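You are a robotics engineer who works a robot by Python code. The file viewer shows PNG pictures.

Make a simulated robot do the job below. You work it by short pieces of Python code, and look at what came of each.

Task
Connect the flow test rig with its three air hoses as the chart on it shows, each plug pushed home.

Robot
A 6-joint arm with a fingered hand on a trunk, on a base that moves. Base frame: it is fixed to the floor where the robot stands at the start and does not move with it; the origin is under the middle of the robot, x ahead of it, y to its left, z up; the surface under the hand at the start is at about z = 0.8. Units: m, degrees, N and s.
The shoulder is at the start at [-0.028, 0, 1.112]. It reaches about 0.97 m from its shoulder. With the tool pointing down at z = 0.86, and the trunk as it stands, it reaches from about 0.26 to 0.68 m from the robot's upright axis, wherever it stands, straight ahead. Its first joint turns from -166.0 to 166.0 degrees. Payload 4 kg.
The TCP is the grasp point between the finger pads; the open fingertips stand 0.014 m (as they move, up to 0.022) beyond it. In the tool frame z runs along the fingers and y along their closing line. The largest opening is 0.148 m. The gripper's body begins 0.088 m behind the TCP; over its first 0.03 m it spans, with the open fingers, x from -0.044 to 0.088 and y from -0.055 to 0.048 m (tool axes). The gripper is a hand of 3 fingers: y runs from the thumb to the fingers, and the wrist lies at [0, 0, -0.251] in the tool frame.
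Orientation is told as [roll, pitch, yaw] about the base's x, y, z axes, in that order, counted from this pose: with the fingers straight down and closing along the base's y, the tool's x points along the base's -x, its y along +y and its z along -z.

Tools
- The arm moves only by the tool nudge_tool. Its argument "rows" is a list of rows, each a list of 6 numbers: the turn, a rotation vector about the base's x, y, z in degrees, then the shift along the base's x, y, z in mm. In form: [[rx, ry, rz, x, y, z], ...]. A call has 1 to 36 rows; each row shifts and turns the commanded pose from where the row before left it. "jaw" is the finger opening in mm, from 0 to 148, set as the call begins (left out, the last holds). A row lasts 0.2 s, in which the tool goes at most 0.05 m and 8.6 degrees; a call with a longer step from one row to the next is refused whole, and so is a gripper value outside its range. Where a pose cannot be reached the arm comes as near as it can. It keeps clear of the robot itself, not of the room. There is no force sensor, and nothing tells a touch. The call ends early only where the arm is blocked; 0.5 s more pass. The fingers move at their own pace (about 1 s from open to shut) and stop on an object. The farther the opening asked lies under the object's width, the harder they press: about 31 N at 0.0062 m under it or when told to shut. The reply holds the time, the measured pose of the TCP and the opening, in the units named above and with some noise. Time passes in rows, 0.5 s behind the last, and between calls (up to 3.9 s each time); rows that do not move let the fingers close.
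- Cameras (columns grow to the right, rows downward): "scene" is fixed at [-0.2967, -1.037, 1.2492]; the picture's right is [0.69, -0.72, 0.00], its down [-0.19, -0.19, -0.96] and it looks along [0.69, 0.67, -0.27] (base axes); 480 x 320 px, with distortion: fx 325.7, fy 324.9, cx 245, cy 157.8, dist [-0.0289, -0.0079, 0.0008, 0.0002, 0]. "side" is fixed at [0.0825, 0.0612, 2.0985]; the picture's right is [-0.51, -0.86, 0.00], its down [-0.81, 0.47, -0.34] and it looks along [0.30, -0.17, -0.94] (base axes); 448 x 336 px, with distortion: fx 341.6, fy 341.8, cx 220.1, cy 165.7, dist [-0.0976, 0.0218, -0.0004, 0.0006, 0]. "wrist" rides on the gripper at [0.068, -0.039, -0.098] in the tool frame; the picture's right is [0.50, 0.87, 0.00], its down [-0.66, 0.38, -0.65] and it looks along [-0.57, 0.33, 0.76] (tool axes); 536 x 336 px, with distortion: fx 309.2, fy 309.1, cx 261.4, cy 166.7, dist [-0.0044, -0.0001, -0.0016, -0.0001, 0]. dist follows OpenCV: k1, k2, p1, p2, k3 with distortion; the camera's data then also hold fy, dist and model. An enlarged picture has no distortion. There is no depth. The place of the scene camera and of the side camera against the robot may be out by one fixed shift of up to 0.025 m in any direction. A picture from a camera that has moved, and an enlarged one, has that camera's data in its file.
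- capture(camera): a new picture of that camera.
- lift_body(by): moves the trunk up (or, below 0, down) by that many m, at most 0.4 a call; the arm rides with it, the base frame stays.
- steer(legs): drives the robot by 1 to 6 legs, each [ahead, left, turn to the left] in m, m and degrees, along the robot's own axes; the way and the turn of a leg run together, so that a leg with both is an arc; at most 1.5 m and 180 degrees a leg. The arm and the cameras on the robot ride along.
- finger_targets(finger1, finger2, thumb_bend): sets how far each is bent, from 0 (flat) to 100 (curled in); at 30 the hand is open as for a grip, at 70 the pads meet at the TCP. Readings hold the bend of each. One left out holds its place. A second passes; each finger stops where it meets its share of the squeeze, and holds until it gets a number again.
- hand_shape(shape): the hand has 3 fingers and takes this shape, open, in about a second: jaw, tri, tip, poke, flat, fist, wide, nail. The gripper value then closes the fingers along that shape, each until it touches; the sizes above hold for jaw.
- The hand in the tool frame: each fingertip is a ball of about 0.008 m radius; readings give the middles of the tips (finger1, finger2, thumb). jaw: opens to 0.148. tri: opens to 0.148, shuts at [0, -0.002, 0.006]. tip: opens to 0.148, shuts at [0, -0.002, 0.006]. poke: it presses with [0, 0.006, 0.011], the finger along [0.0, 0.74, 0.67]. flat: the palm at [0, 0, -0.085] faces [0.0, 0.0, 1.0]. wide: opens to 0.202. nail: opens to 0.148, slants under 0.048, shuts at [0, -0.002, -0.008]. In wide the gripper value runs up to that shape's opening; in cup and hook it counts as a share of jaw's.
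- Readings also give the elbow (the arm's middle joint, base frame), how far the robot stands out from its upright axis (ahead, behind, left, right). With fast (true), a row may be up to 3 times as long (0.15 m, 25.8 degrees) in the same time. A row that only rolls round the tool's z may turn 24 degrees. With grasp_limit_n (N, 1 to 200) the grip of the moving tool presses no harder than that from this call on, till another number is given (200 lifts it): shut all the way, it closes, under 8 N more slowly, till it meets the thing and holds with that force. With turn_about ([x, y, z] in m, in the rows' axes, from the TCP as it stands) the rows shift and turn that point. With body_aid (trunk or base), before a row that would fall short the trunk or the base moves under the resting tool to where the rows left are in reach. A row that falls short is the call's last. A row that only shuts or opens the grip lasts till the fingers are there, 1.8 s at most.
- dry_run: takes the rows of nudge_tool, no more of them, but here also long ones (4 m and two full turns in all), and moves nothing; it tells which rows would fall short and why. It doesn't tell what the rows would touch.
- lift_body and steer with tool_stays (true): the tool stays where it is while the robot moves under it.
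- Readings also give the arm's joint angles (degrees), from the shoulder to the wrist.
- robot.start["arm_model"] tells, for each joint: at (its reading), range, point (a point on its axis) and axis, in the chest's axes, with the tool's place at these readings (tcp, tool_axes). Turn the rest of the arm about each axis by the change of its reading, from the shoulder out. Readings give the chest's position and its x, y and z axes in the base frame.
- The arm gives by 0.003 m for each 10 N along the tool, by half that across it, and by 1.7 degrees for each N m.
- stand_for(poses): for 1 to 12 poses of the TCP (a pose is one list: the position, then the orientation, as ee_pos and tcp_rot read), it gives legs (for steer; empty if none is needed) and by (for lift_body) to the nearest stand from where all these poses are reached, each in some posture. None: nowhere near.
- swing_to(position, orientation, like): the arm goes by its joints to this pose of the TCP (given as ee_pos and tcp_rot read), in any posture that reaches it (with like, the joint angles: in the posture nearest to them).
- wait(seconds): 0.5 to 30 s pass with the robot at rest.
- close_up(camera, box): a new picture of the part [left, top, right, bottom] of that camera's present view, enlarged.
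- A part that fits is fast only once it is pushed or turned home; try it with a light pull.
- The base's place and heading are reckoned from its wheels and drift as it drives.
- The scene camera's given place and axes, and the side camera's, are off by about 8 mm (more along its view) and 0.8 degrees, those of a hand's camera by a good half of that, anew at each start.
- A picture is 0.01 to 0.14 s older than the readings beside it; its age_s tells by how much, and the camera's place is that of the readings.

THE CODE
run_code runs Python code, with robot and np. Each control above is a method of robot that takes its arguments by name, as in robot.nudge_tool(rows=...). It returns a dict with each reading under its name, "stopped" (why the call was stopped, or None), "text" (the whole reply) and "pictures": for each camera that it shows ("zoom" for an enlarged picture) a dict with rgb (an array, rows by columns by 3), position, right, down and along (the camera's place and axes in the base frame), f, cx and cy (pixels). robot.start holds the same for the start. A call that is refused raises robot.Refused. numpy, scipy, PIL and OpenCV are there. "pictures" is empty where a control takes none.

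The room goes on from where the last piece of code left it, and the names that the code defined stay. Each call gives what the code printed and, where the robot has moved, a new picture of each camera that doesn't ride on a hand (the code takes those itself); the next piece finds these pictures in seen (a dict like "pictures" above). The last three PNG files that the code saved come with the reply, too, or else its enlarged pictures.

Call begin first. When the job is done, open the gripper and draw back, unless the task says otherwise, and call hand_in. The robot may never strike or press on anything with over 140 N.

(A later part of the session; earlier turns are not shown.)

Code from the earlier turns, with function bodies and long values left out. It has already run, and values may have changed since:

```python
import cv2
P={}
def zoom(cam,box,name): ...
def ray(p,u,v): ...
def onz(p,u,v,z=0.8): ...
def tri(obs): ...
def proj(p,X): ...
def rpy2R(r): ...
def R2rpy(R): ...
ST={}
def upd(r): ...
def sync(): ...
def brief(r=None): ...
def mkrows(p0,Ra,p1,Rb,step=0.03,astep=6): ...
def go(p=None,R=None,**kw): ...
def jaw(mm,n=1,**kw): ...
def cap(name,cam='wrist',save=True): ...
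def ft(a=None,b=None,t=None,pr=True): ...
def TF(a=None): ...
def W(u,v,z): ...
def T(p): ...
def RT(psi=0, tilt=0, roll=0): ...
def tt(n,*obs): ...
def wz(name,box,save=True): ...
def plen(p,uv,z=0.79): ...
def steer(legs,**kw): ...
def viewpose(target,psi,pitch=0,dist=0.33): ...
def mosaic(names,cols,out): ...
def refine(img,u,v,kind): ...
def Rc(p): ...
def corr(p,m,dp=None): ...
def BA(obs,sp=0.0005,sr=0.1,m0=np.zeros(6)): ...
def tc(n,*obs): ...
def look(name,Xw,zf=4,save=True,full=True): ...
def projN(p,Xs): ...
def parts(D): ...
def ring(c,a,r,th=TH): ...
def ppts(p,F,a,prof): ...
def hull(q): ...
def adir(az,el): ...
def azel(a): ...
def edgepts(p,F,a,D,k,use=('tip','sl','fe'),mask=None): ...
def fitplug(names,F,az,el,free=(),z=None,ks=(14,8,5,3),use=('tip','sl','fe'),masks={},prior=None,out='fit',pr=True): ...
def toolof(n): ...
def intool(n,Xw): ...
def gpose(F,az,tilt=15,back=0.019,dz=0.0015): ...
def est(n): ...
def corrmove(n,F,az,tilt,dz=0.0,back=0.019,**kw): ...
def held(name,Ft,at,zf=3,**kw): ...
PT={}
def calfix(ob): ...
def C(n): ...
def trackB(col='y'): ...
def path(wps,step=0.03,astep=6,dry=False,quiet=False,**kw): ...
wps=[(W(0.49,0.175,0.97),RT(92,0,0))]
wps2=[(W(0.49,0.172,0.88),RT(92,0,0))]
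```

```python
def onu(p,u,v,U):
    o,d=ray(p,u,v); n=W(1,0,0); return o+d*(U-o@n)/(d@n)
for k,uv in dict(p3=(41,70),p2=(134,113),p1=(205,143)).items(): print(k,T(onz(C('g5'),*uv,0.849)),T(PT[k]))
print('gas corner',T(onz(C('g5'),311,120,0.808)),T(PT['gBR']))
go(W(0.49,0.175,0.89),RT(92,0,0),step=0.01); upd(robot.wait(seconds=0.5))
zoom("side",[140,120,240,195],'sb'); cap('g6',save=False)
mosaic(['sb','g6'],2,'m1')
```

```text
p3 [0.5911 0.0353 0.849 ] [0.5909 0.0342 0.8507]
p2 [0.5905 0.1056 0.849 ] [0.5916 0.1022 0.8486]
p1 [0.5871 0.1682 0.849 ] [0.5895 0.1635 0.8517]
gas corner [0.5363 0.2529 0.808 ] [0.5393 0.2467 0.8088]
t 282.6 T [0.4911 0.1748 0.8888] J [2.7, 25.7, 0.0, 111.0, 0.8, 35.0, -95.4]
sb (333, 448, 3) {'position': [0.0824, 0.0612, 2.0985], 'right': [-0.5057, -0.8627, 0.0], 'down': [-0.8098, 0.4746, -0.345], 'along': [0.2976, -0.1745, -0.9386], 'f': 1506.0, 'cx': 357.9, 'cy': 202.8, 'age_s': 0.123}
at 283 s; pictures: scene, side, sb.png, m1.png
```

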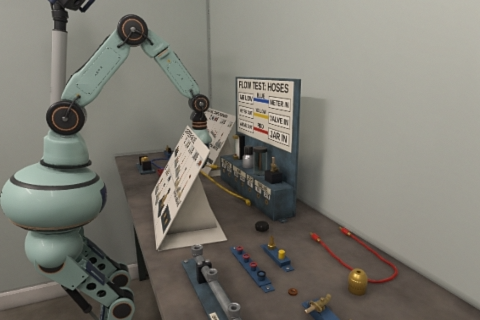

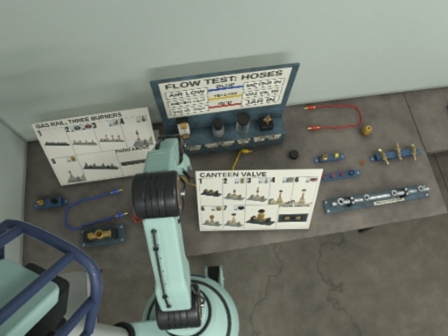

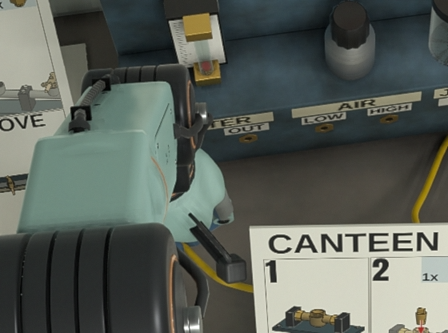

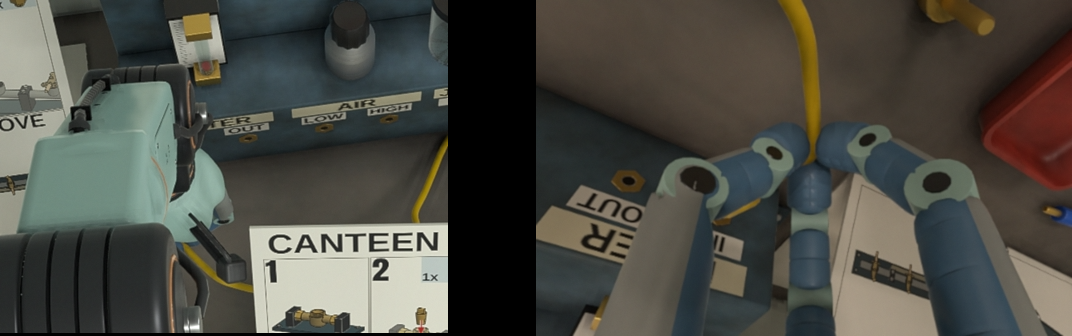

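```python
print('brass',T(onz(C('g6'),405,5,0.805)),T(onz(C('g6'),447,23,0.85)),'hose',T(onz(C('g6'),255,0,0.87)))
go(W(0.492,0.173,0.819),RT(92,0,0),step=0.008); cap('g6',save=False)
jaw(20,2); upd(robot.wait(seconds=0.5)); cap('g7',save=False)
go(W(0.492,0.175,0.90),RT(92,0,0),step=0.01); upd(robot.wait(seconds=0.5)); cap('g8',save=False)
zoom("side",[140,120,280,210],'sb')
mosaic(['g6','g7','g8','sb'],2,'m1')
```

```text
brass [0.4182 0.2129 0.805 ] [0.4144 0.2117 0.85  ] hose [0.4457 0.1372 0.87  ]
t 285.2 T [0.4913 0.173  0.8178] J [2.9, 34.5, 0.0, 110.6, 1.0, 26.5, -95.8]
t 289.1 T [0.4937 0.1738 0.9027] J [2.8, 24.6, 0.0, 110.3, 0.7, 36.7, -95.5]
sb (333, 448, 3) {'position': [0.0824, 0.0612, 2.0985], 'right': [-0.5057, -0.8627, 0.0], 'down': [-0.8098, 0.4746, -0.345], 'along': [0.2976, -0.1745, -0.9386], 'f': 1086.2, 'cx': 256.5, 'cy': 168.5, 'age_s': 0.123}
at 290 s; pictures: scene, side, sb.png, m1.png
```

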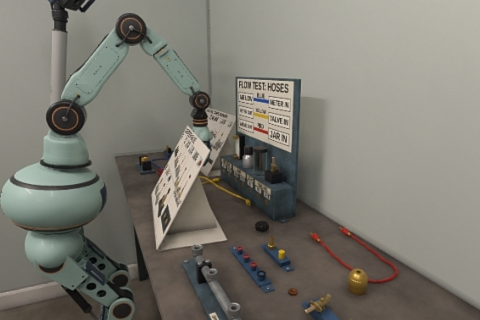

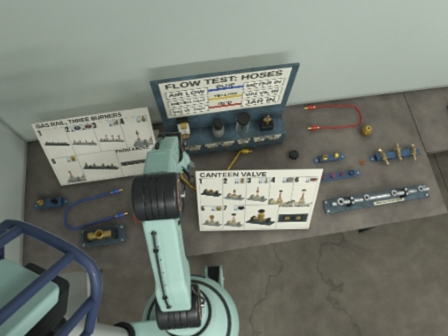

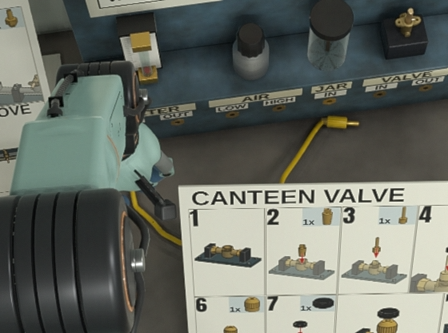

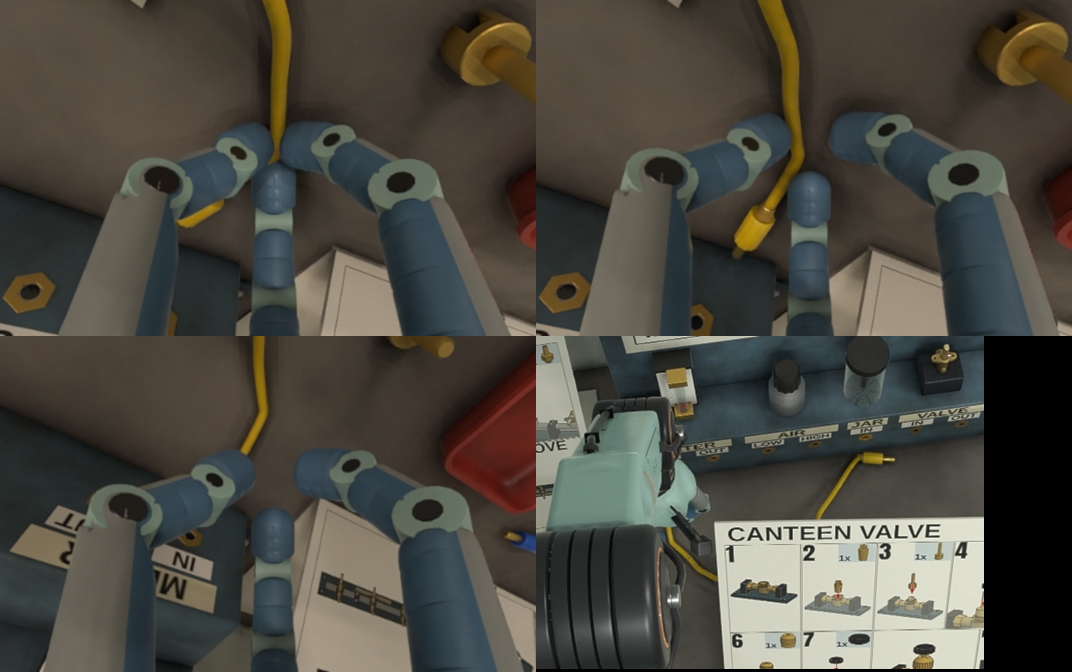

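```python
go(W(0.495,0.18,0.92),RT(0,8,0),step=0.01,astep=4)
robot.nudge_tool(rows=[[0]*6],grasp_limit_n=200)
ft(55,55,None); ft(None,None,100); upd(robot.wait(seconds=0.7)); print(ST['r']['fingertips'])
Fg=onz(C('g7'),747-536,247,0.8075); print(T(Fg),T(onz(C('g7'),737-536,258,0.8075)),T(onz(C('g7'),768-536,208,0.8075)))
look('a1',Fg,3)
mosaic(['a1_f','a1'],2,'m1')
```

```text
t 294.6 T [0.4948 0.178  0.92  ] J [2.6, 19.5, 0.0, 116.4, 2.2, 28.0, -4.4]
(55, 55, None) 0.0323 [55.0, 55.0, 64.0] [[0.0309, 0.0182, 0.0059], [-0.031, 0.018, 0.006], [-0.0006, -0.0179, 0.0069]] None
(None, None, 100) 0.0413 [55.0, 55.0, 100.0] [[0.0309, 0.0182, 0.0059], [-0.031, 0.018, 0.006], [0.0004, 0.0279, -0.0405]] None
[[0.0309, 0.0182, 0.0059], [-0.031, 0.018, 0.006], [0.0006, 0.0275, -0.041]]
[0.5725 0.1809 0.8075] [0.5866 0.1808 0.8075] [0.5347 0.1748 0.8075]
at 298 s; pictures: scene, side, a1.png, m1.png
```

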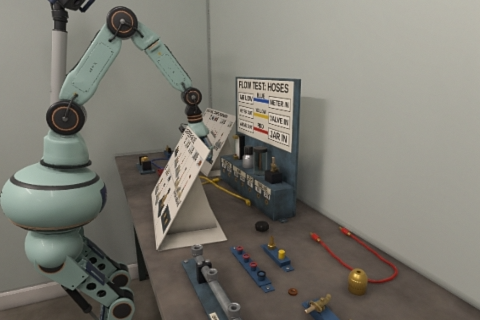

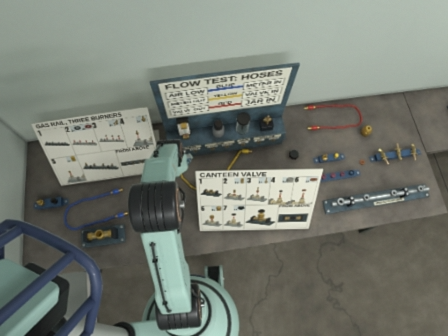

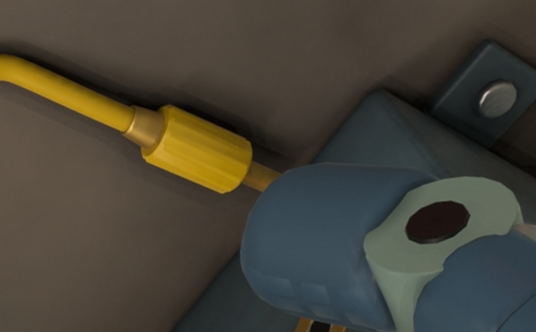

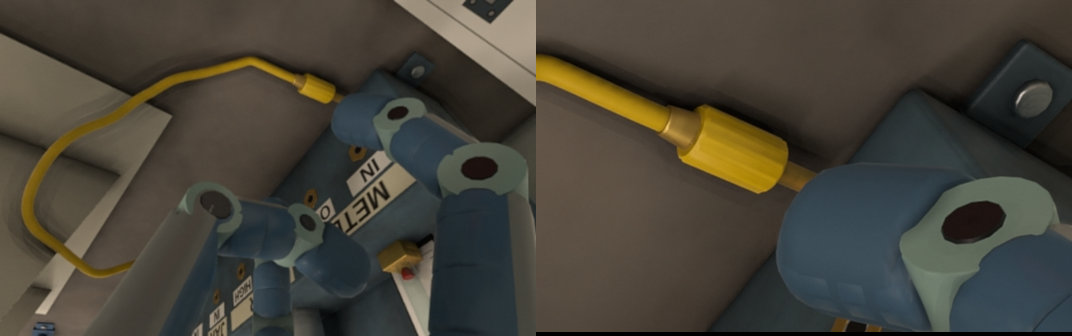

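```python
print('y4',T(toolof('y4')[0]),'y5',T(toolof('y5')[0]),T(P['y5']['tp']))
Fa=onz(C('a1'),238,166,0.8075); Fb=onz(C('a1'),137,122,0.8075); az=azel(Fa-Fb)[0]; print(az)
Fa,aa,_=fitplug(['a1'],Fb+adir(az,0)*0.032,az,0,z=0.8075,use=('sl','fe'))
az=azel(aa)[0]
p,R=gpose(Fa,az,18,0.018); print(T(p),T(p-0.251*R[:,2]))
ft(57,57)
go(p+[0,0,0.05]+W(-0.012,0,0),R,step=0.012,astep=3); go(p+[0,0,0.018]+W(-0.004,0,0),R,step=0.008); upd(robot.wait(seconds=0.5))
look('a2',Fa-aa*0.008,3)
Fa,aa,_=fitplug(['a2'],Fa,az,0,z=0.8075,use=('sl','fe','tip'))
zoom("side",[140,120,240,195],'sb')
mosaic(['a2_f','o_a2','sb'],2,'m1')
```

```text
y4 [ 0.5835 -0.5193  0.8125] y5 [ 0.5839 -0.5183  0.8172] [ 0.5843 -0.5179  0.8174]
2.9955987166879363
F [0.565  0.1769 0.8075] az,el [3.09 0.  ] med 0.03 {}
[0.5366 0.1754 0.8119] [0.4592 0.1712 1.0506]
(57, 57, None) 0.0392 [56.0, 56.0, 100.0] [[0.0286, 0.0169, 0.0056], [-0.0285, 0.0176, 0.006], [0.0007, 0.0296, -0.0382]] None
t 300.3 T [0.5239 0.1734 0.8602] J [3.6, 27.1, 0.0, 119.6, 20.1, 7.6, -25.9]
t 301.8 T [0.5328 0.1736 0.8276] J [3.5, 32.0, 0.0, 117.7, 31.8, 4.9, -37.6]
F [0.5661 0.1757 0.8076] az,el [4.18 2.24] med 0.41 {}
sb (333, 448, 3) {'position': [0.0824, 0.0612, 2.0985], 'right': [-0.5057, -0.8627, 0.0], 'down': [-0.8098, 0.4746, -0.345], 'along': [0.2976, -0.1745, -0.9386], 'f': 1506.0, 'cx': 357.9, 'cy': 202.8, 'age_s': 0.123}
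at 302 s; pictures: scene, side, fit.png, sb.png, m1.png
```

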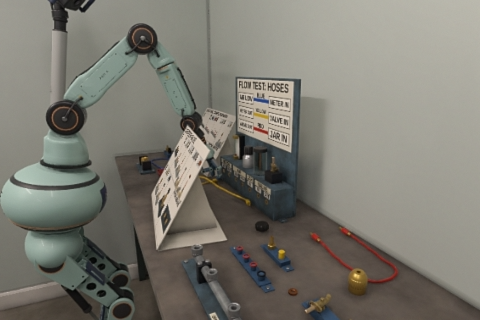

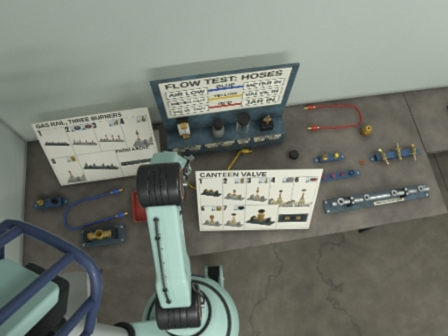

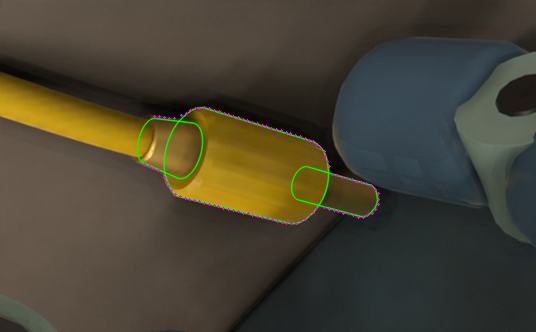

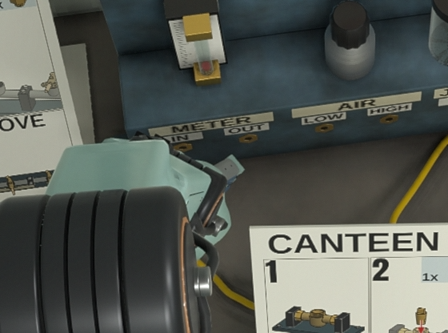

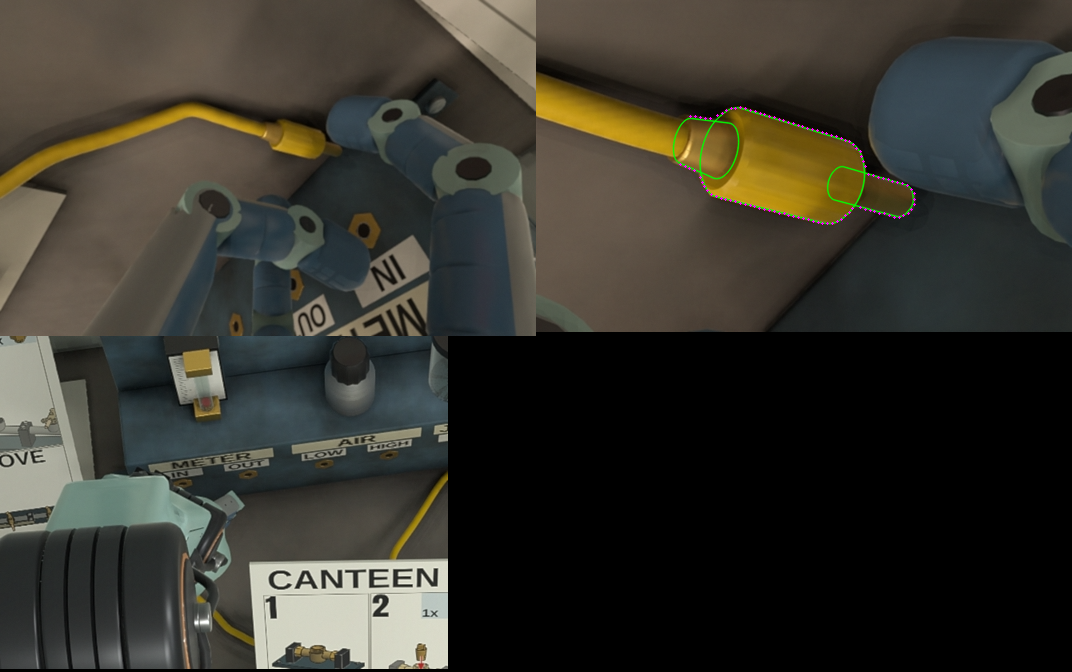

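```python
az=3.5
p,R=gpose(Fa,az,18,0.018,dz=-0.0005); R=RT(az,18,1.2); tp,_=toolof('a2'); d=p-tp; print(T(p),T(d)*1000, T(R[:,2]))
assert path([(ST['cp']+d,R)],dry=True)
go(ST['cp']+d,R,step=0.005); upd(robot.wait(seconds=0.7))
look('a3',Fa-aa*0.008,3)
F3,a3,_=fitplug(['a3'],Fa,az,0,z=0.8075,use=('sl','fe','tip'))
print('tool',T(toolof('a3')[0]),T(ST['p']),'pinch in tool',intool('a3',F3-a3*0.018),ST['r']['fingertips'])
mosaic(['a3_f','o_a3'],2,'m1')
```

```text
[0.5377 0.174  0.81  ] [  5.4432   1.3038 -18.7421] [ 0.3072  0.0387 -0.9508]
every row is in reach
t 303.5 T [0.5392 0.1746 0.8108] J [4.0, 35.0, 0.0, 115.8, 50.6, 4.9, -57.0]
F [0.5667 0.1755 0.8081] az,el [4.28 2.91] med 0.15 {}
tool [0.5385 0.1732 0.8121] [0.5382 0.1734 0.8123] pinch in tool [0.0003 0.0083 0.0078] [[0.0286, 0.0169, 0.0056], [-0.03, 0.0169, 0.0063], [0.0007, 0.0296, -0.0382]]
at 304 s; pictures: scene, side, a3.png, fit.png, m1.png
```

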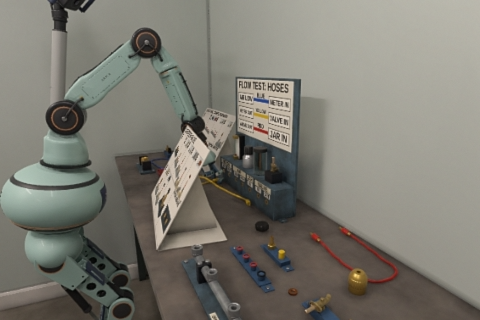

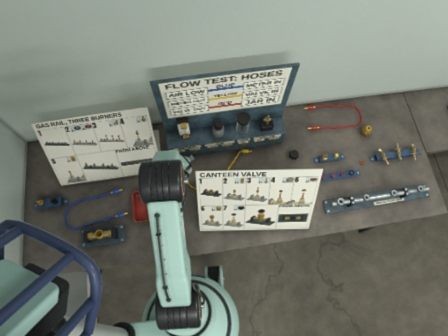

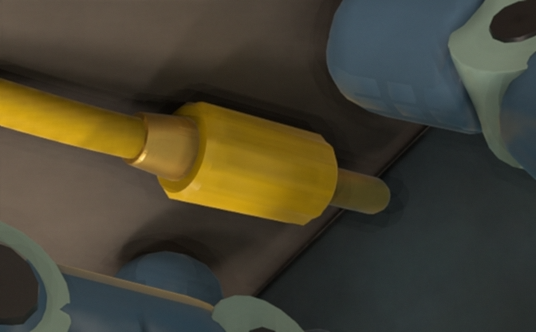

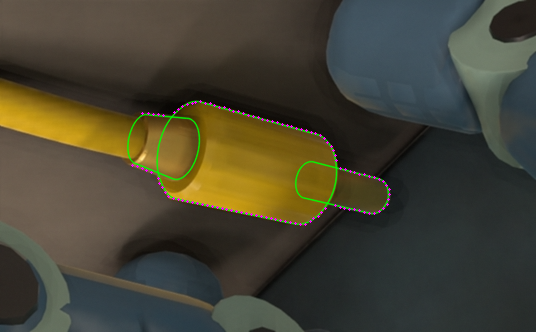

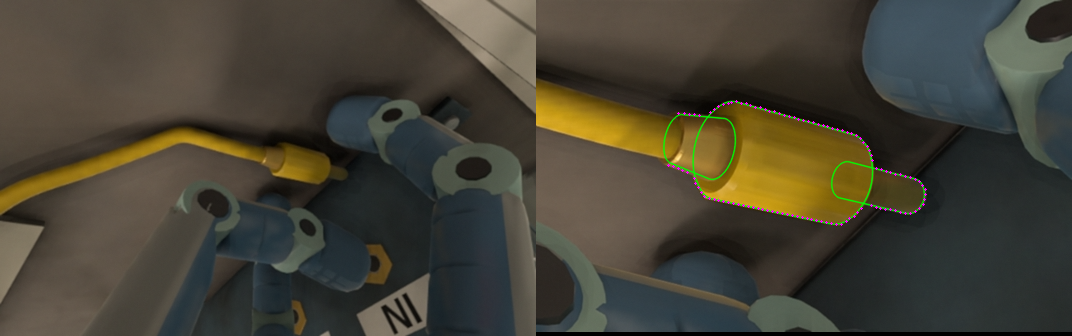

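```python
def relfit(name,F,az,el=2.9,z=0.8081,use=('sl','fe','tip')):
    look(name,F-adir(az,0)*0.008,3,save=False)
    F2,a2,_=fitplug([name],F,az,el,use=use,pr=False,out=None,prior=lambda F_,a_:[(intool(name,F_)[0]-0.0003)/0.00005])
    return F2,a2
for k in range(3):
    F3,a3=relfit('a4',F3,4.2); print('pinch in tool',intool('a4',F3-a3*0.018)*1000,'z',toolof('a4')[0][2],ST['p'][2],ST['cp'][2],ST['r']['fingertips'][:2])
    if k<2: go(ST['cp']+[0,0,-0.0015],RT(az,18,0),quiet=True); upd(robot.wait(seconds=0.7))
mosaic(['a4_f','o_a4'],2,'m1')
```

```text
pinch in tool [0.1021 8.2863 8.0764] z 0.8120551250447736 0.8123 0.8111850014394224 [[0.0286, 0.0169, 0.0056], [-0.03, 0.0169, 0.0063]]
pinch in tool [0.6995 8.2769 7.4785] z 0.810714683708672 0.8112 0.8096850014394225 [[0.0286, 0.0169, 0.0056], [-0.0253, 0.0168, 0.0069]]
pinch in tool [-0.1201  7.5976  7.0551] z 0.8105360749724955 0.8109 0.8081850014394225 [[0.0301, 0.0164, 0.0073], [-0.02, 0.0156, 0.006]]
at 307 s; pictures: scene, side, m1.png
```

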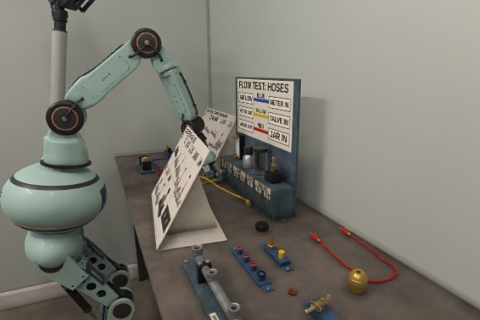

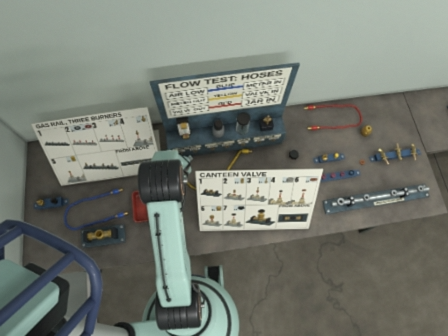

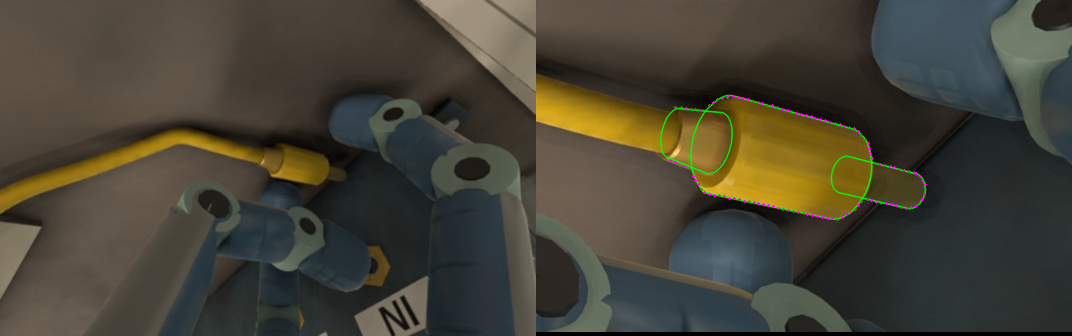

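```python
go(ST['cp']+[0,0,0.0028],None,quiet=True); upd(robot.wait(seconds=0.5)); ft(61,61); ft(70,70); upd(robot.wait(seconds=0.5))
print(T(ST['p']),ST['r']['fingertips'])
XM=0.0
Ft=np.array([0,0.023,0.017]); at=np.array([0,0.96,0.27])
Ft,at=held('a5',Ft,at,use=('sl','fe'))
go(ST['cp']+W(-0.004,0,0.02),None,step=0.005); upd(robot.wait(seconds=0.5)); print(ST['r']['fingertips'])
Ft,at=held('a6',Ft,at,use=('sl','fe'))
mosaic(['a5_f','o_a5','a6_f','o_a6'],2,'m1')
```

```text
(61, 61, None) 0.0361 [62.0, 61.0, 100.0] [[0.0207, 0.0117, 0.0049], [-0.0206, 0.013, 0.0052], [0.0007, 0.0296, -0.0382]] None
(70, 70, None) 0.0373 [64.0, 62.0, 100.0] [[0.0151, 0.009, 0.0078], [-0.0183, 0.0109, 0.0079], [0.0007, 0.0296, -0.0382]] None
[0.5393 0.1735 0.8152] [[0.0151, 0.009, 0.0078], [-0.019, 0.01, 0.0082], [0.0007, 0.0296, -0.0382]]
held F [-0.6 21.1 13.8] pinch [ 0.   2.3 11.2] tip [-1.2 37.  16. ] pitch 7.9 yaw -1.9
t 312.2 T [0.5363 0.1745 0.8285] J [3.5, 32.1, 0.0, 117.0, 29.4, 5.6, -35.6]
[[0.0189, 0.0084, 0.0079], [-0.0169, 0.0051, 0.0079], [0.0007, 0.0296, -0.0382]]
held F [ 4.3 16.4  1.5] pinch [ 0.1 -0.3  9.4] tip [ 7.9 30.6 -5.1] pitch -25.1 yaw 12.9
at 313 s; pictures: scene, side, m1.png
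```

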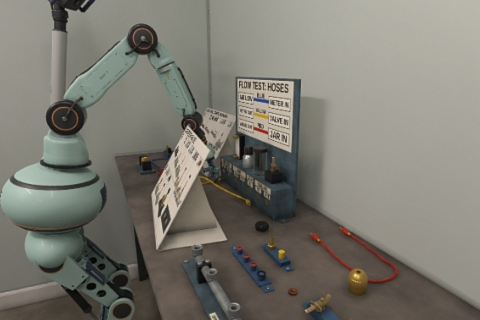

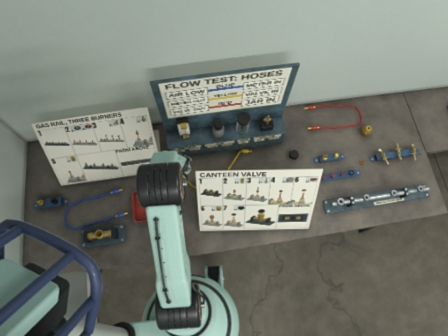

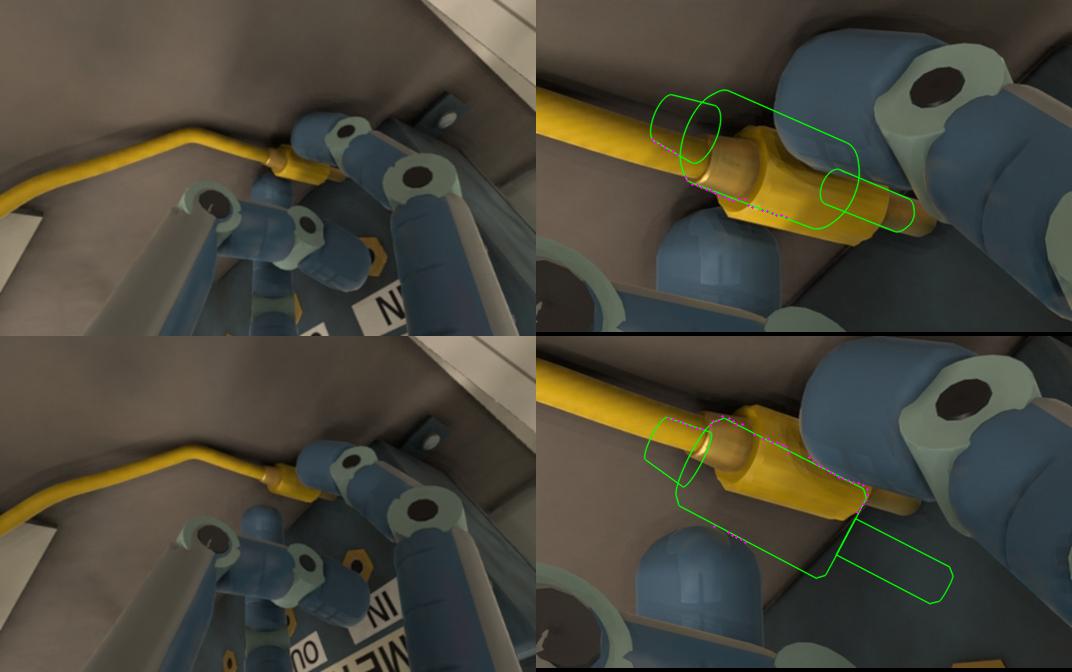

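```python
ft(56,56); upd(robot.wait(seconds=0.5)); print(ST['r']['fingertips'])
look('a2',Fa-aa*0.008,3,save=False)
Fa,aa,_=fitplug(['a2'],F3,4.2,2.9,use=('sl','fe','tip'),prior=lambda F,a:[(F[2]-a[2]*0.024-0.8072)/0.00003])
az=azel(aa)[0]
p,R=gpose(Fa,az,18,0.018); p[2]=0.8138; tp,_=toolof('a2'); d=p-tp; print(T(p),T(d)*1000)
go(ST['cp']+d,R,step=0.005); upd(robot.wait(seconds=0.7)); ft(60,60)
look('a3',Fa-aa*0.008,3,save=False)
F3,a3,_=fitplug(['a3'],Fa,az,2.9,use=('sl','fe','tip'),prior=lambda F,a:[(F[2]-a[2]*0.024-0.8072)/0.00003])
print('tool',T(toolof('a3')[0]),T(ST['p']),'pinch in tool',intool('a3',F3-a3*0.018),ST['r']['fingertips'])
mosaic(['a2_f','o_a2','a3_f','o_a3'],2,'m1')
```

```text
(56, 56, None) 0.0394 [56.0, 56.0, 100.0] [[0.0277, 0.0173, 0.0051], [-0.0294, 0.0157, 0.0058], [0.0007, 0.0296, -0.0382]] None
[[0.0277, 0.0173, 0.0051], [-0.029, 0.0173, 0.0059], [0.0007, 0.0296, -0.0382]]
F [0.5648 0.1774 0.8086] az,el [11.31  3.24] med 0.71 {}
[0.5369 0.1718 0.8138] [  1.1834  -1.4627 -14.9783]
t 315.5 T [0.5382 0.1714 0.8148] J [5.0, 34.3, 0.0, 116.2, 53.8, 6.9, -68.6]
(60, 60, None) 0.037 [60.0, 60.0, 100.0] [[0.0232, 0.014, 0.006], [-0.023, 0.0131, 0.0062], [0.0007, 0.0296, -0.0382]] None
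F [0.5644 0.1791 0.8125] az,el [18.98 12.83] med 0.98 {}
tool [0.5359 0.1708 0.8155] [0.5382 0.1715 0.815 ] pinch in tool [0.0004 0.0095 0.0104] [[0.0232, 0.014, 0.006], [-0.023, 0.0131, 0.0062], [0.0007, 0.0296, -0.0382]]
at 317 s; pictures: scene, side, fit.png, m1.png
```

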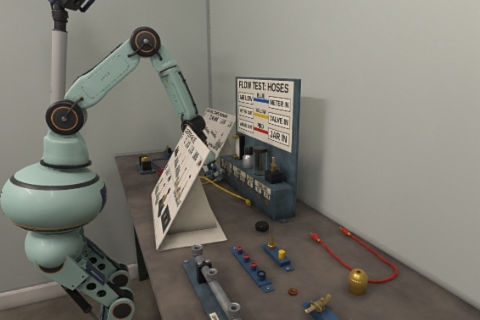

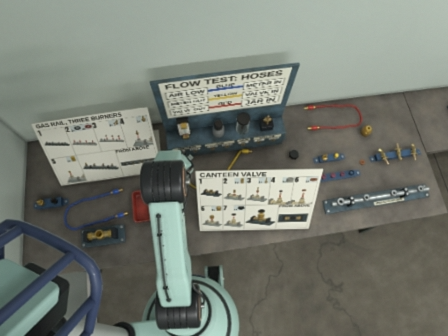

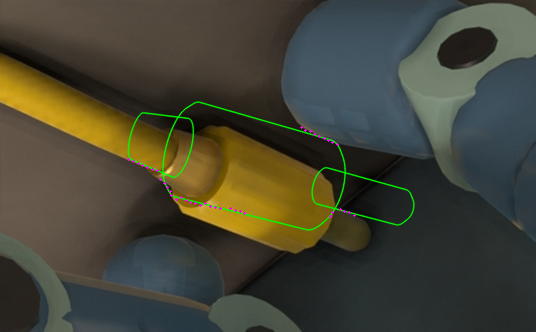

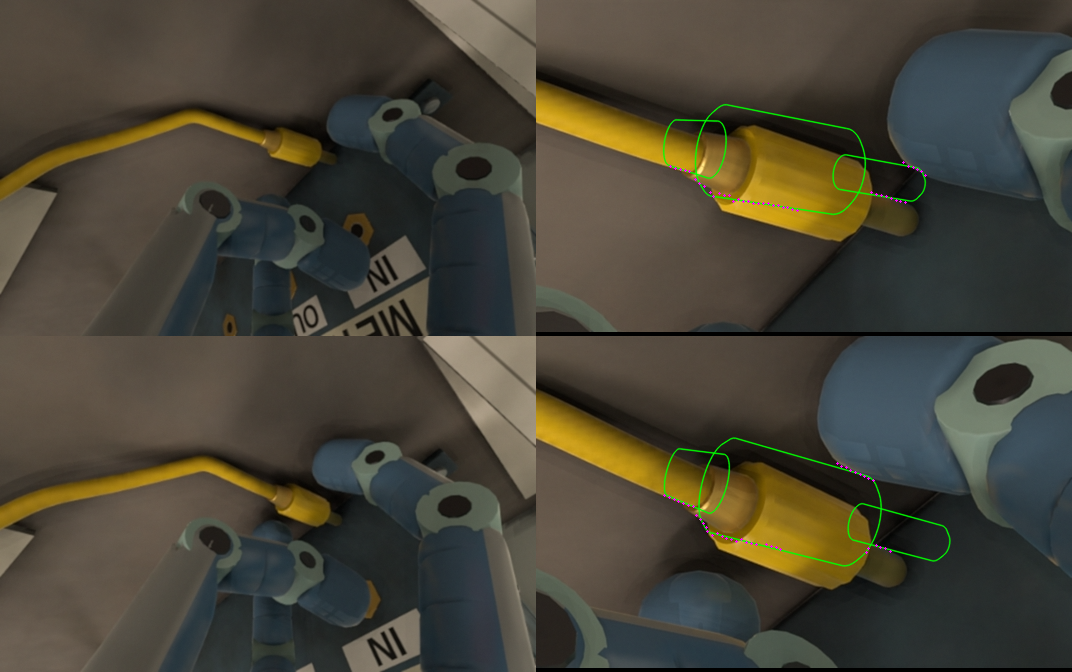

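```python
def clickinit(name,tip,fer,z=0.8075):
    t=onz(C(name),*tip,z); f=onz(C(name),*fer,z); a=(t-f)/np.linalg.norm(t-f); m=(t+f)/2
    return m+a*0.008,azel(a)[0]
ontable=lambda F,a:[(F[2]-max(a[2],0)*0.024-max(-a[2],0)*0.001-0.8073)/0.00003]
F_,az_=clickinit('a3',(363,237),(174,164)); print(T(F_),az_)
Fa,aa,_=fitplug(['a3'],F_,az_,2,use=('sl','fe','tip'),prior=ontable,ks=(10,6,4,3))
print('pinch in tool',intool('a3',Fa-aa*0.018))
```

```text
[0.5755 0.1696 0.8075] 2.0881542623177047
F [0.5723 0.1706 0.8086] az,el [2.53 3.09] med 0.31 {}
pinch in tool [-0.0044  0.0146  0.013 ]
at 317 s; pictures: fit.png
```

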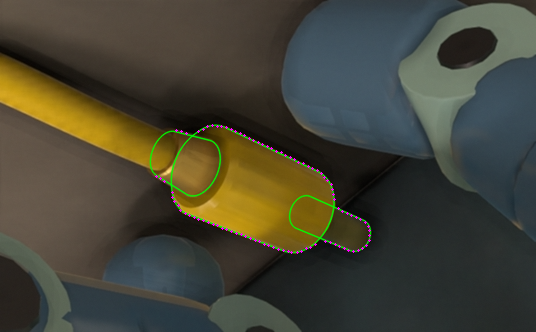

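```python
az=2.5
ft(58,58)
p,R=gpose(Fa,az,18,0.0175); p[2]=0.8138; tp,_=toolof('a3'); tp[2]=0.8152; d=p-tp; print(T(p),T(d)*1000)
go(ST['cp']+d,R,step=0.003,astep=2); upd(robot.wait(seconds=0.7))
look('a3',Fa-aa*0.008,3,save=False)
F3,a3,_=fitplug(['a3'],Fa,az,3,use=('sl','fe','tip'),prior=ontable)
print('tool',T(toolof('a3')[0]),T(ST['p']),'pinch in tool',intool('a3',F3-a3*0.018),ST['r']['fingertips'])
mosaic(['a3_f','o_a3'],2,'m1')
```

```text
(58, 58, None) 0.039 [57.0, 57.0, 100.0] [[0.0288, 0.0157, 0.006], [-0.0279, 0.0161, 0.0062], [0.0007, 0.0296, -0.0382]] None
[0.5444 0.1693 0.8138] [ 8.4311 -1.4273 -1.4   ]
t 319.2 T [0.5446 0.1723 0.814 ] J [3.7, 34.9, 0.0, 115.0, 33.6, 4.9, -39.2]
F [0.5722 0.1721 0.8092] az,el [3.61 4.4 ] med 0.46 {}
tool [0.5437 0.172  0.8158] [0.5446 0.1723 0.814 ] pinch in tool [-0.0015  0.0075  0.0108] [[0.0288, 0.0157, 0.006], [-0.0279, 0.0161, 0.0062], [0.0007, 0.0296, -0.0382]]
at 320 s; pictures: scene, side, fit.png, m1.png
```

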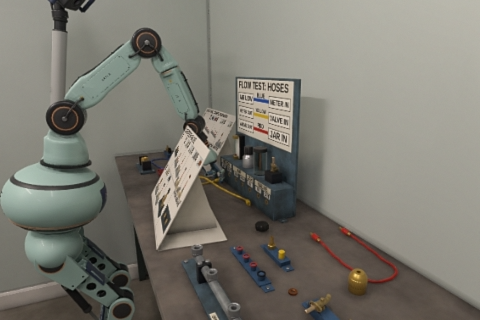

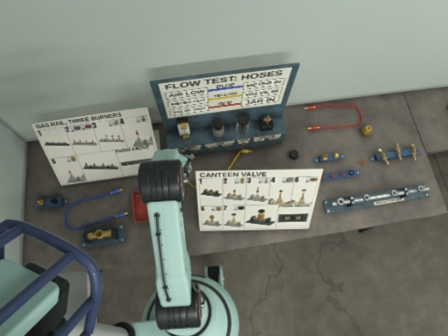

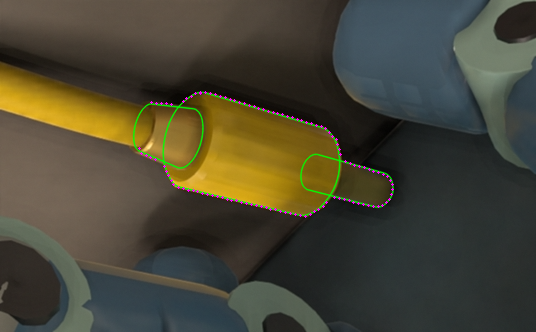

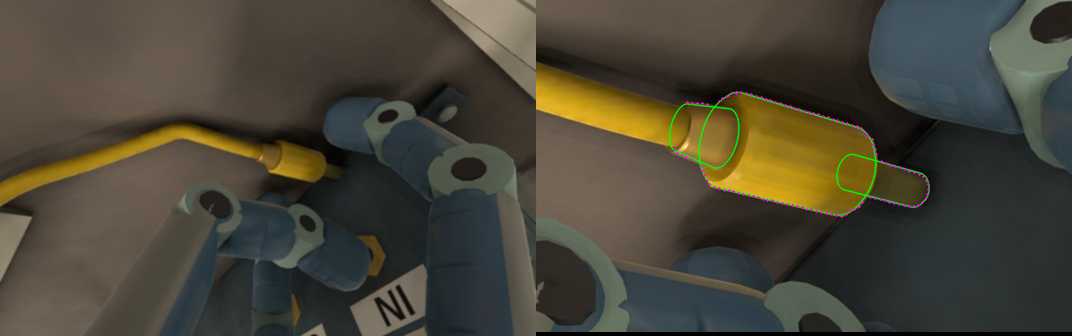

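```python
go(ST['cp']+W(0,-0.0007,-0.0005),None,quiet=True); ft(61,61); ft(74,74); upd(robot.wait(seconds=0.5))
print(T(ST['p']),ST['r']['fingertips'])
look('a5',Fa-aa*0.008,3,save=False)
go(ST['cp']+W(-0.004,0,0.02),None,step=0.005); upd(robot.wait(seconds=0.5)); print(ST['r']['fingertips'])
Ft=np.array([0,0.0212,0.0165]); at=np.array([0,0.965,0.26])
Ft,at=held('a6',Ft,at,use=('sl','fe'))
mosaic(['a5_f','a5','a6_f','o_a6'],2,'m1')
```

```text
(61, 61, None) 0.0371 [61.0, 61.0, 100.0] [[0.0223, 0.0121, 0.0063], [-0.0208, 0.012, 0.0055], [0.0007, 0.0296, -0.0382]] None
(74, 74, None) 0.0378 [67.0, 68.0, 100.0] [[0.0126, 0.0043, 0.006], [-0.0124, 0.0037, 0.0062], [-0.0001, 0.0282, -0.0389]] None
[0.5459 0.1714 0.8148] [[0.0126, 0.0043, 0.006], [-0.0124, 0.0037, 0.0062], [-0.0001, 0.0282, -0.0389]]
t 324.5 T [0.54   0.1725 0.8339] J [3.7, 32.0, 0.0, 116.2, 24.6, 6.3, -30.2]
[[0.0073, 0.0017, 0.0038], [-0.0045, 0.0023, 0.003], [0.0, 0.0277, -0.0395]]
held F [ 0.4 22.5 15.4] pinch [-0.   4.  10.9] tip [ 0.7 38.  19.3] pitch 13.9 yaw 1.1
at 325 s; pictures: scene, side, m1.png
```

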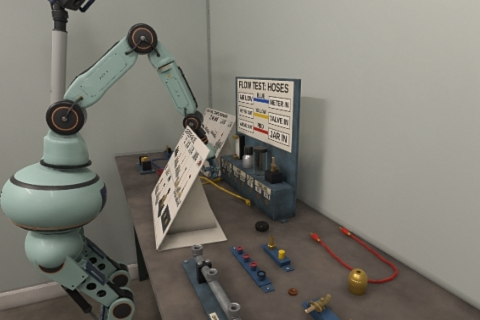

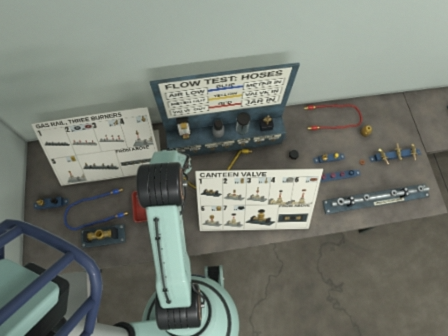

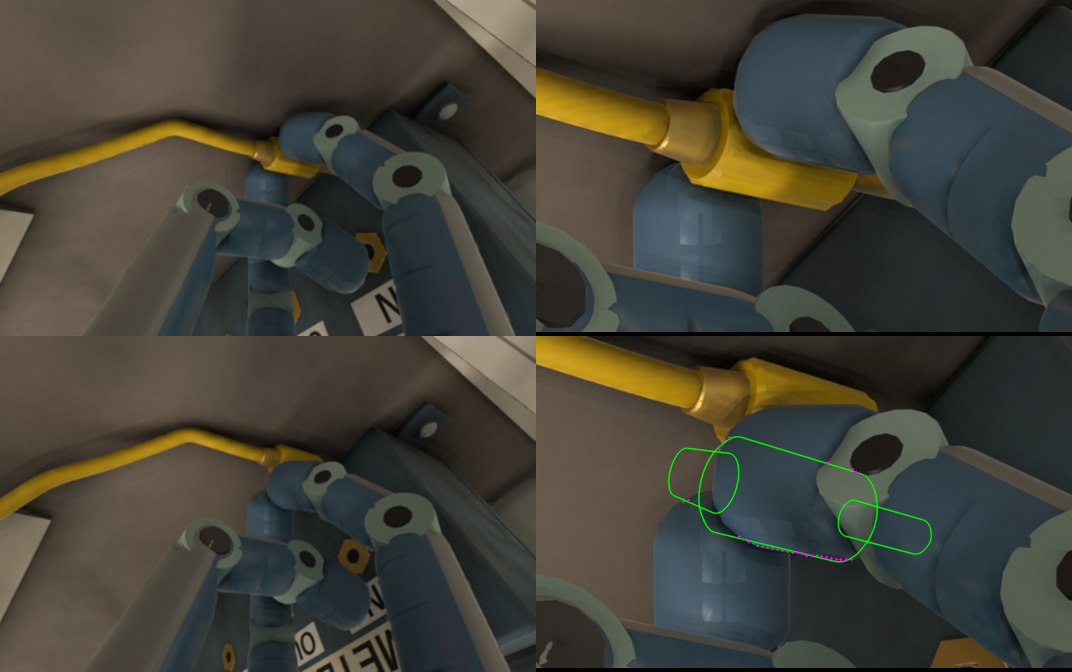

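```python
go(W(0.50,0.175,0.93),RT(0,10),step=0.012)
def tipov(name,zf=None,rad=(0.008,)):
    im=P[name]['rgb'].copy(); tp,tR=toolof(name); c=C(name)
    for t in P[name]['tips']:
        Xw=tp+tR@np.array(t); d=Xw-c['position']; L=np.linalg.norm(d)
        for r in rad:
            q=projN(c,ring(Xw,d/L,r)); cv2.polylines(im,[np.round(q*16).astype(np.int32)],True,(0,255,0),1,cv2.LINE_AA,4)
        cv2.circle(im,tuple(np.round(proj(c,Xw)).astype(int)),2,(255,0,0),-1)
    P['o_'+name]={'rgb':im}
def tipshot(name,box=None):
    upd(robot.wait(seconds=0.5))
    if box is None: cap(name,save=False)
    else: wz(name,box,save=False)
    P[name]['tips']=ST['r']['fingertips']; print(name,ST['r']['bend'],P[name]['tips']); tipov(name)
ft(30,30,None); upd(robot.hand_shape(shape='jaw')); tipshot('f0')
jaw(26,2); tipshot('f1',[175,95,365,215])
upd(robot.hand_shape(shape='nail')); jaw(26,2); tipshot('f2',[175,110,365,230])
ft(None,None,100); tipshot('f3',[200,110,440,300])
mosaic(['o_f0','o_f1','o_f2','o_f3'],2,'m1')
```

```text
t 327.3 T [0.5018 0.1725 0.9282] J [3.2, 18.2, 0.0, 116.9, 2.2, 26.4, -4.8]
(30, 30, None) 0.066 [33.0, 34.0, 100.0] [[0.0661, 0.0383, 0.0075], [-0.0651, 0.0379, 0.0081], [-0.0005, 0.0286, -0.0374]] None
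f0 [30.0, 30.0, 31.0] [[0.0713, 0.0407, 0.0057], [-0.071, 0.0416, 0.0056], [-0.0002, -0.0819, 0.0063]]
f1 [63.0, 63.0, 63.0] [[0.0175, 0.0094, 0.0061], [-0.0175, 0.0103, 0.0066], [-0.0001, -0.0204, 0.0061]]
f2 [68.0, 68.0, 56.0] [[0.0179, 0.0109, -0.0084], [-0.0184, 0.0099, -0.0074], [0.0003, -0.0208, -0.0083]]
(None, None, 100) 0.0236 [68.0, 68.0, 100.0] [[0.0179, 0.0109, -0.0084], [-0.0184, 0.0099, -0.0074], [0.0004, 0.0269, -0.0374]] None
f3 [68.0, 68.0, 100.0] [[0.0179, 0.0109, -0.0084], [-0.0184, 0.0099, -0.0074], [-0.0004, 0.0278, -0.0379]]
at 339 s; pictures: scene, side, m1.png
```

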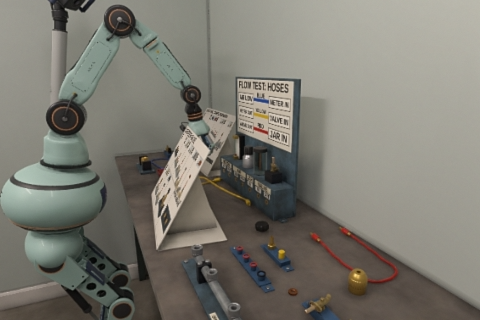

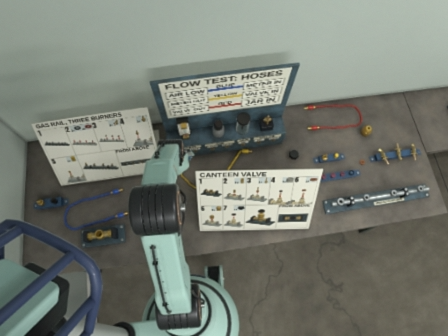

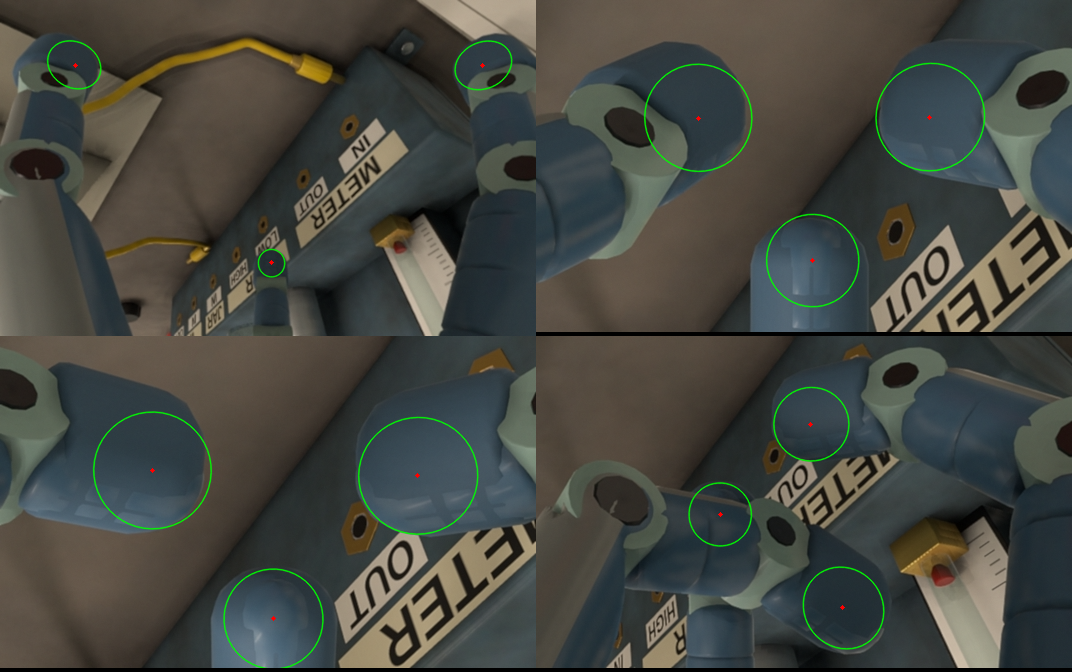

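```python
for a in [69,72,76,80,84]:
    ft(a,a,None)
ft(40,40,None); ft(None,None,40)
upd(robot.hand_shape(shape='nail'))
for w in [40,34,26,18,12]:
    r=jaw(w,2); print(w,r['gripper_width'],r['bend'],r['fingertips'])
```

```text
(69, 69, None) 0.0355 [70.0, 71.0, 100.0] [[0.0075, 0.0039, 0.0047], [-0.0076, 0.0031, 0.0041], [-0.0004, 0.0284, -0.039]] None
(72, 72, None) 0.0362 [71.0, 71.0, 100.0] [[0.0066, 0.0034, 0.0053], [-0.0072, 0.0022, 0.0048], [-0.0004, 0.0284, -0.039]] None
(76, 76, None) 0.0357 [72.0, 72.0, 100.0] [[0.0058, 0.0, 0.0016], [-0.0061, -0.0015, 0.0021], [-0.0004, 0.0284, -0.039]] None
(80, 80, None) 0.0338 [74.0, 74.0, 100.0] [[0.0049, -0.0022, -0.0011], [-0.0053, -0.003, -0.0017], [-0.0004, 0.0284, -0.039]] None
(84, 84, None) 0.0339 [75.0, 75.0, 100.0] [[0.0047, -0.0052, -0.0029], [-0.0051, -0.0058, -0.0054], [-0.0004, 0.0284, -0.039]] None
(40, 40, None) 0.0553 [42.0, 42.0, 100.0] [[0.0519, 0.03, 0.0073], [-0.0521, 0.0294, 0.0069], [-0.0001, 0.0293, -0.0397]] None
(None, None, 40) 0.079 [40.0, 40.0, 54.0] [[0.0548, 0.0321, 0.0056], [-0.055, 0.0321, 0.0055], [-0.0004, -0.0438, 0.0097]] None
40 0.0357 [65.0, 66.0, 52.0] [[0.0222, 0.0132, -0.0086], [-0.0224, 0.0134, -0.0089], [-0.0001, -0.0264, -0.0082]]
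34 0.0353 [65.0, 66.0, 54.0] [[0.0214, 0.0135, -0.0078], [-0.0212, 0.0124, -0.0077], [0.0006, -0.024, -0.0078]]
26 0.0247 [69.0, 69.0, 56.0] [[0.0172, 0.0095, -0.0081], [-0.0171, 0.01, -0.0089], [-0.0001, -0.0204, -0.0073]]
18 0.017 [71.0, 71.0, 59.0] [[0.0139, 0.0078, -0.0086], [-0.0152, 0.0071, -0.008], [0.0003, -0.0158, -0.0086]]
12 0.0114 [75.0, 75.0, 61.0] [[0.0086, 0.0039, -0.0105], [-0.0095, 0.0048, -0.0109], [0.0005, -0.0117, -0.0097]]
at 354 s; pictures: scene, side
```

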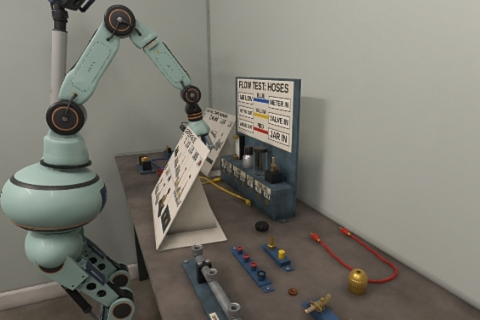

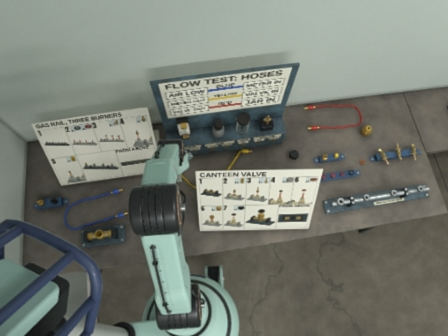

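```python
upd(robot.hand_shape(shape='jaw')); ft(55,55,None); ft(None,None,100); ft(57,57)
go(W(0.535,0.172,0.86),RT(0,18),step=0.012); go(W(0.540,0.172,0.832),RT(0,18),step=0.008); upd(robot.wait(seconds=0.5))
look('a2',Fa-aa*0.008,3,save=False)
mosaic(['a2_f','a2'],2,'m1')
```

```text
(55, 55, None) 0.0941 [51.0, 52.0, 32.0] [[0.0358, 0.0206, 0.0078], [-0.0349, 0.0212, 0.0087], [-0.0001, -0.0828, 0.0058]] None
(None, None, 100) 0.0294 [55.0, 55.0, 92.0] [[0.0308, 0.0179, 0.0063], [-0.0304, 0.0188, 0.0063], [-0.0002, 0.0218, -0.026]] None
(57, 57, None) 0.0408 [56.0, 56.0, 100.0] [[0.0297, 0.0167, 0.0059], [-0.0287, 0.017, 0.0056], [-0.0004, 0.0277, -0.0404]] None
t 361.0 T [0.5371 0.1691 0.8595] J [3.7, 28.1, 0.0, 117.4, 12.0, 8.3, -14.9]
t 362.2 T [0.5416 0.1704 0.8301] J [3.4, 32.3, 0.0, 116.3, 17.8, 5.3, -20.6]
at 363 s; pictures: scene, side, m1.png
```

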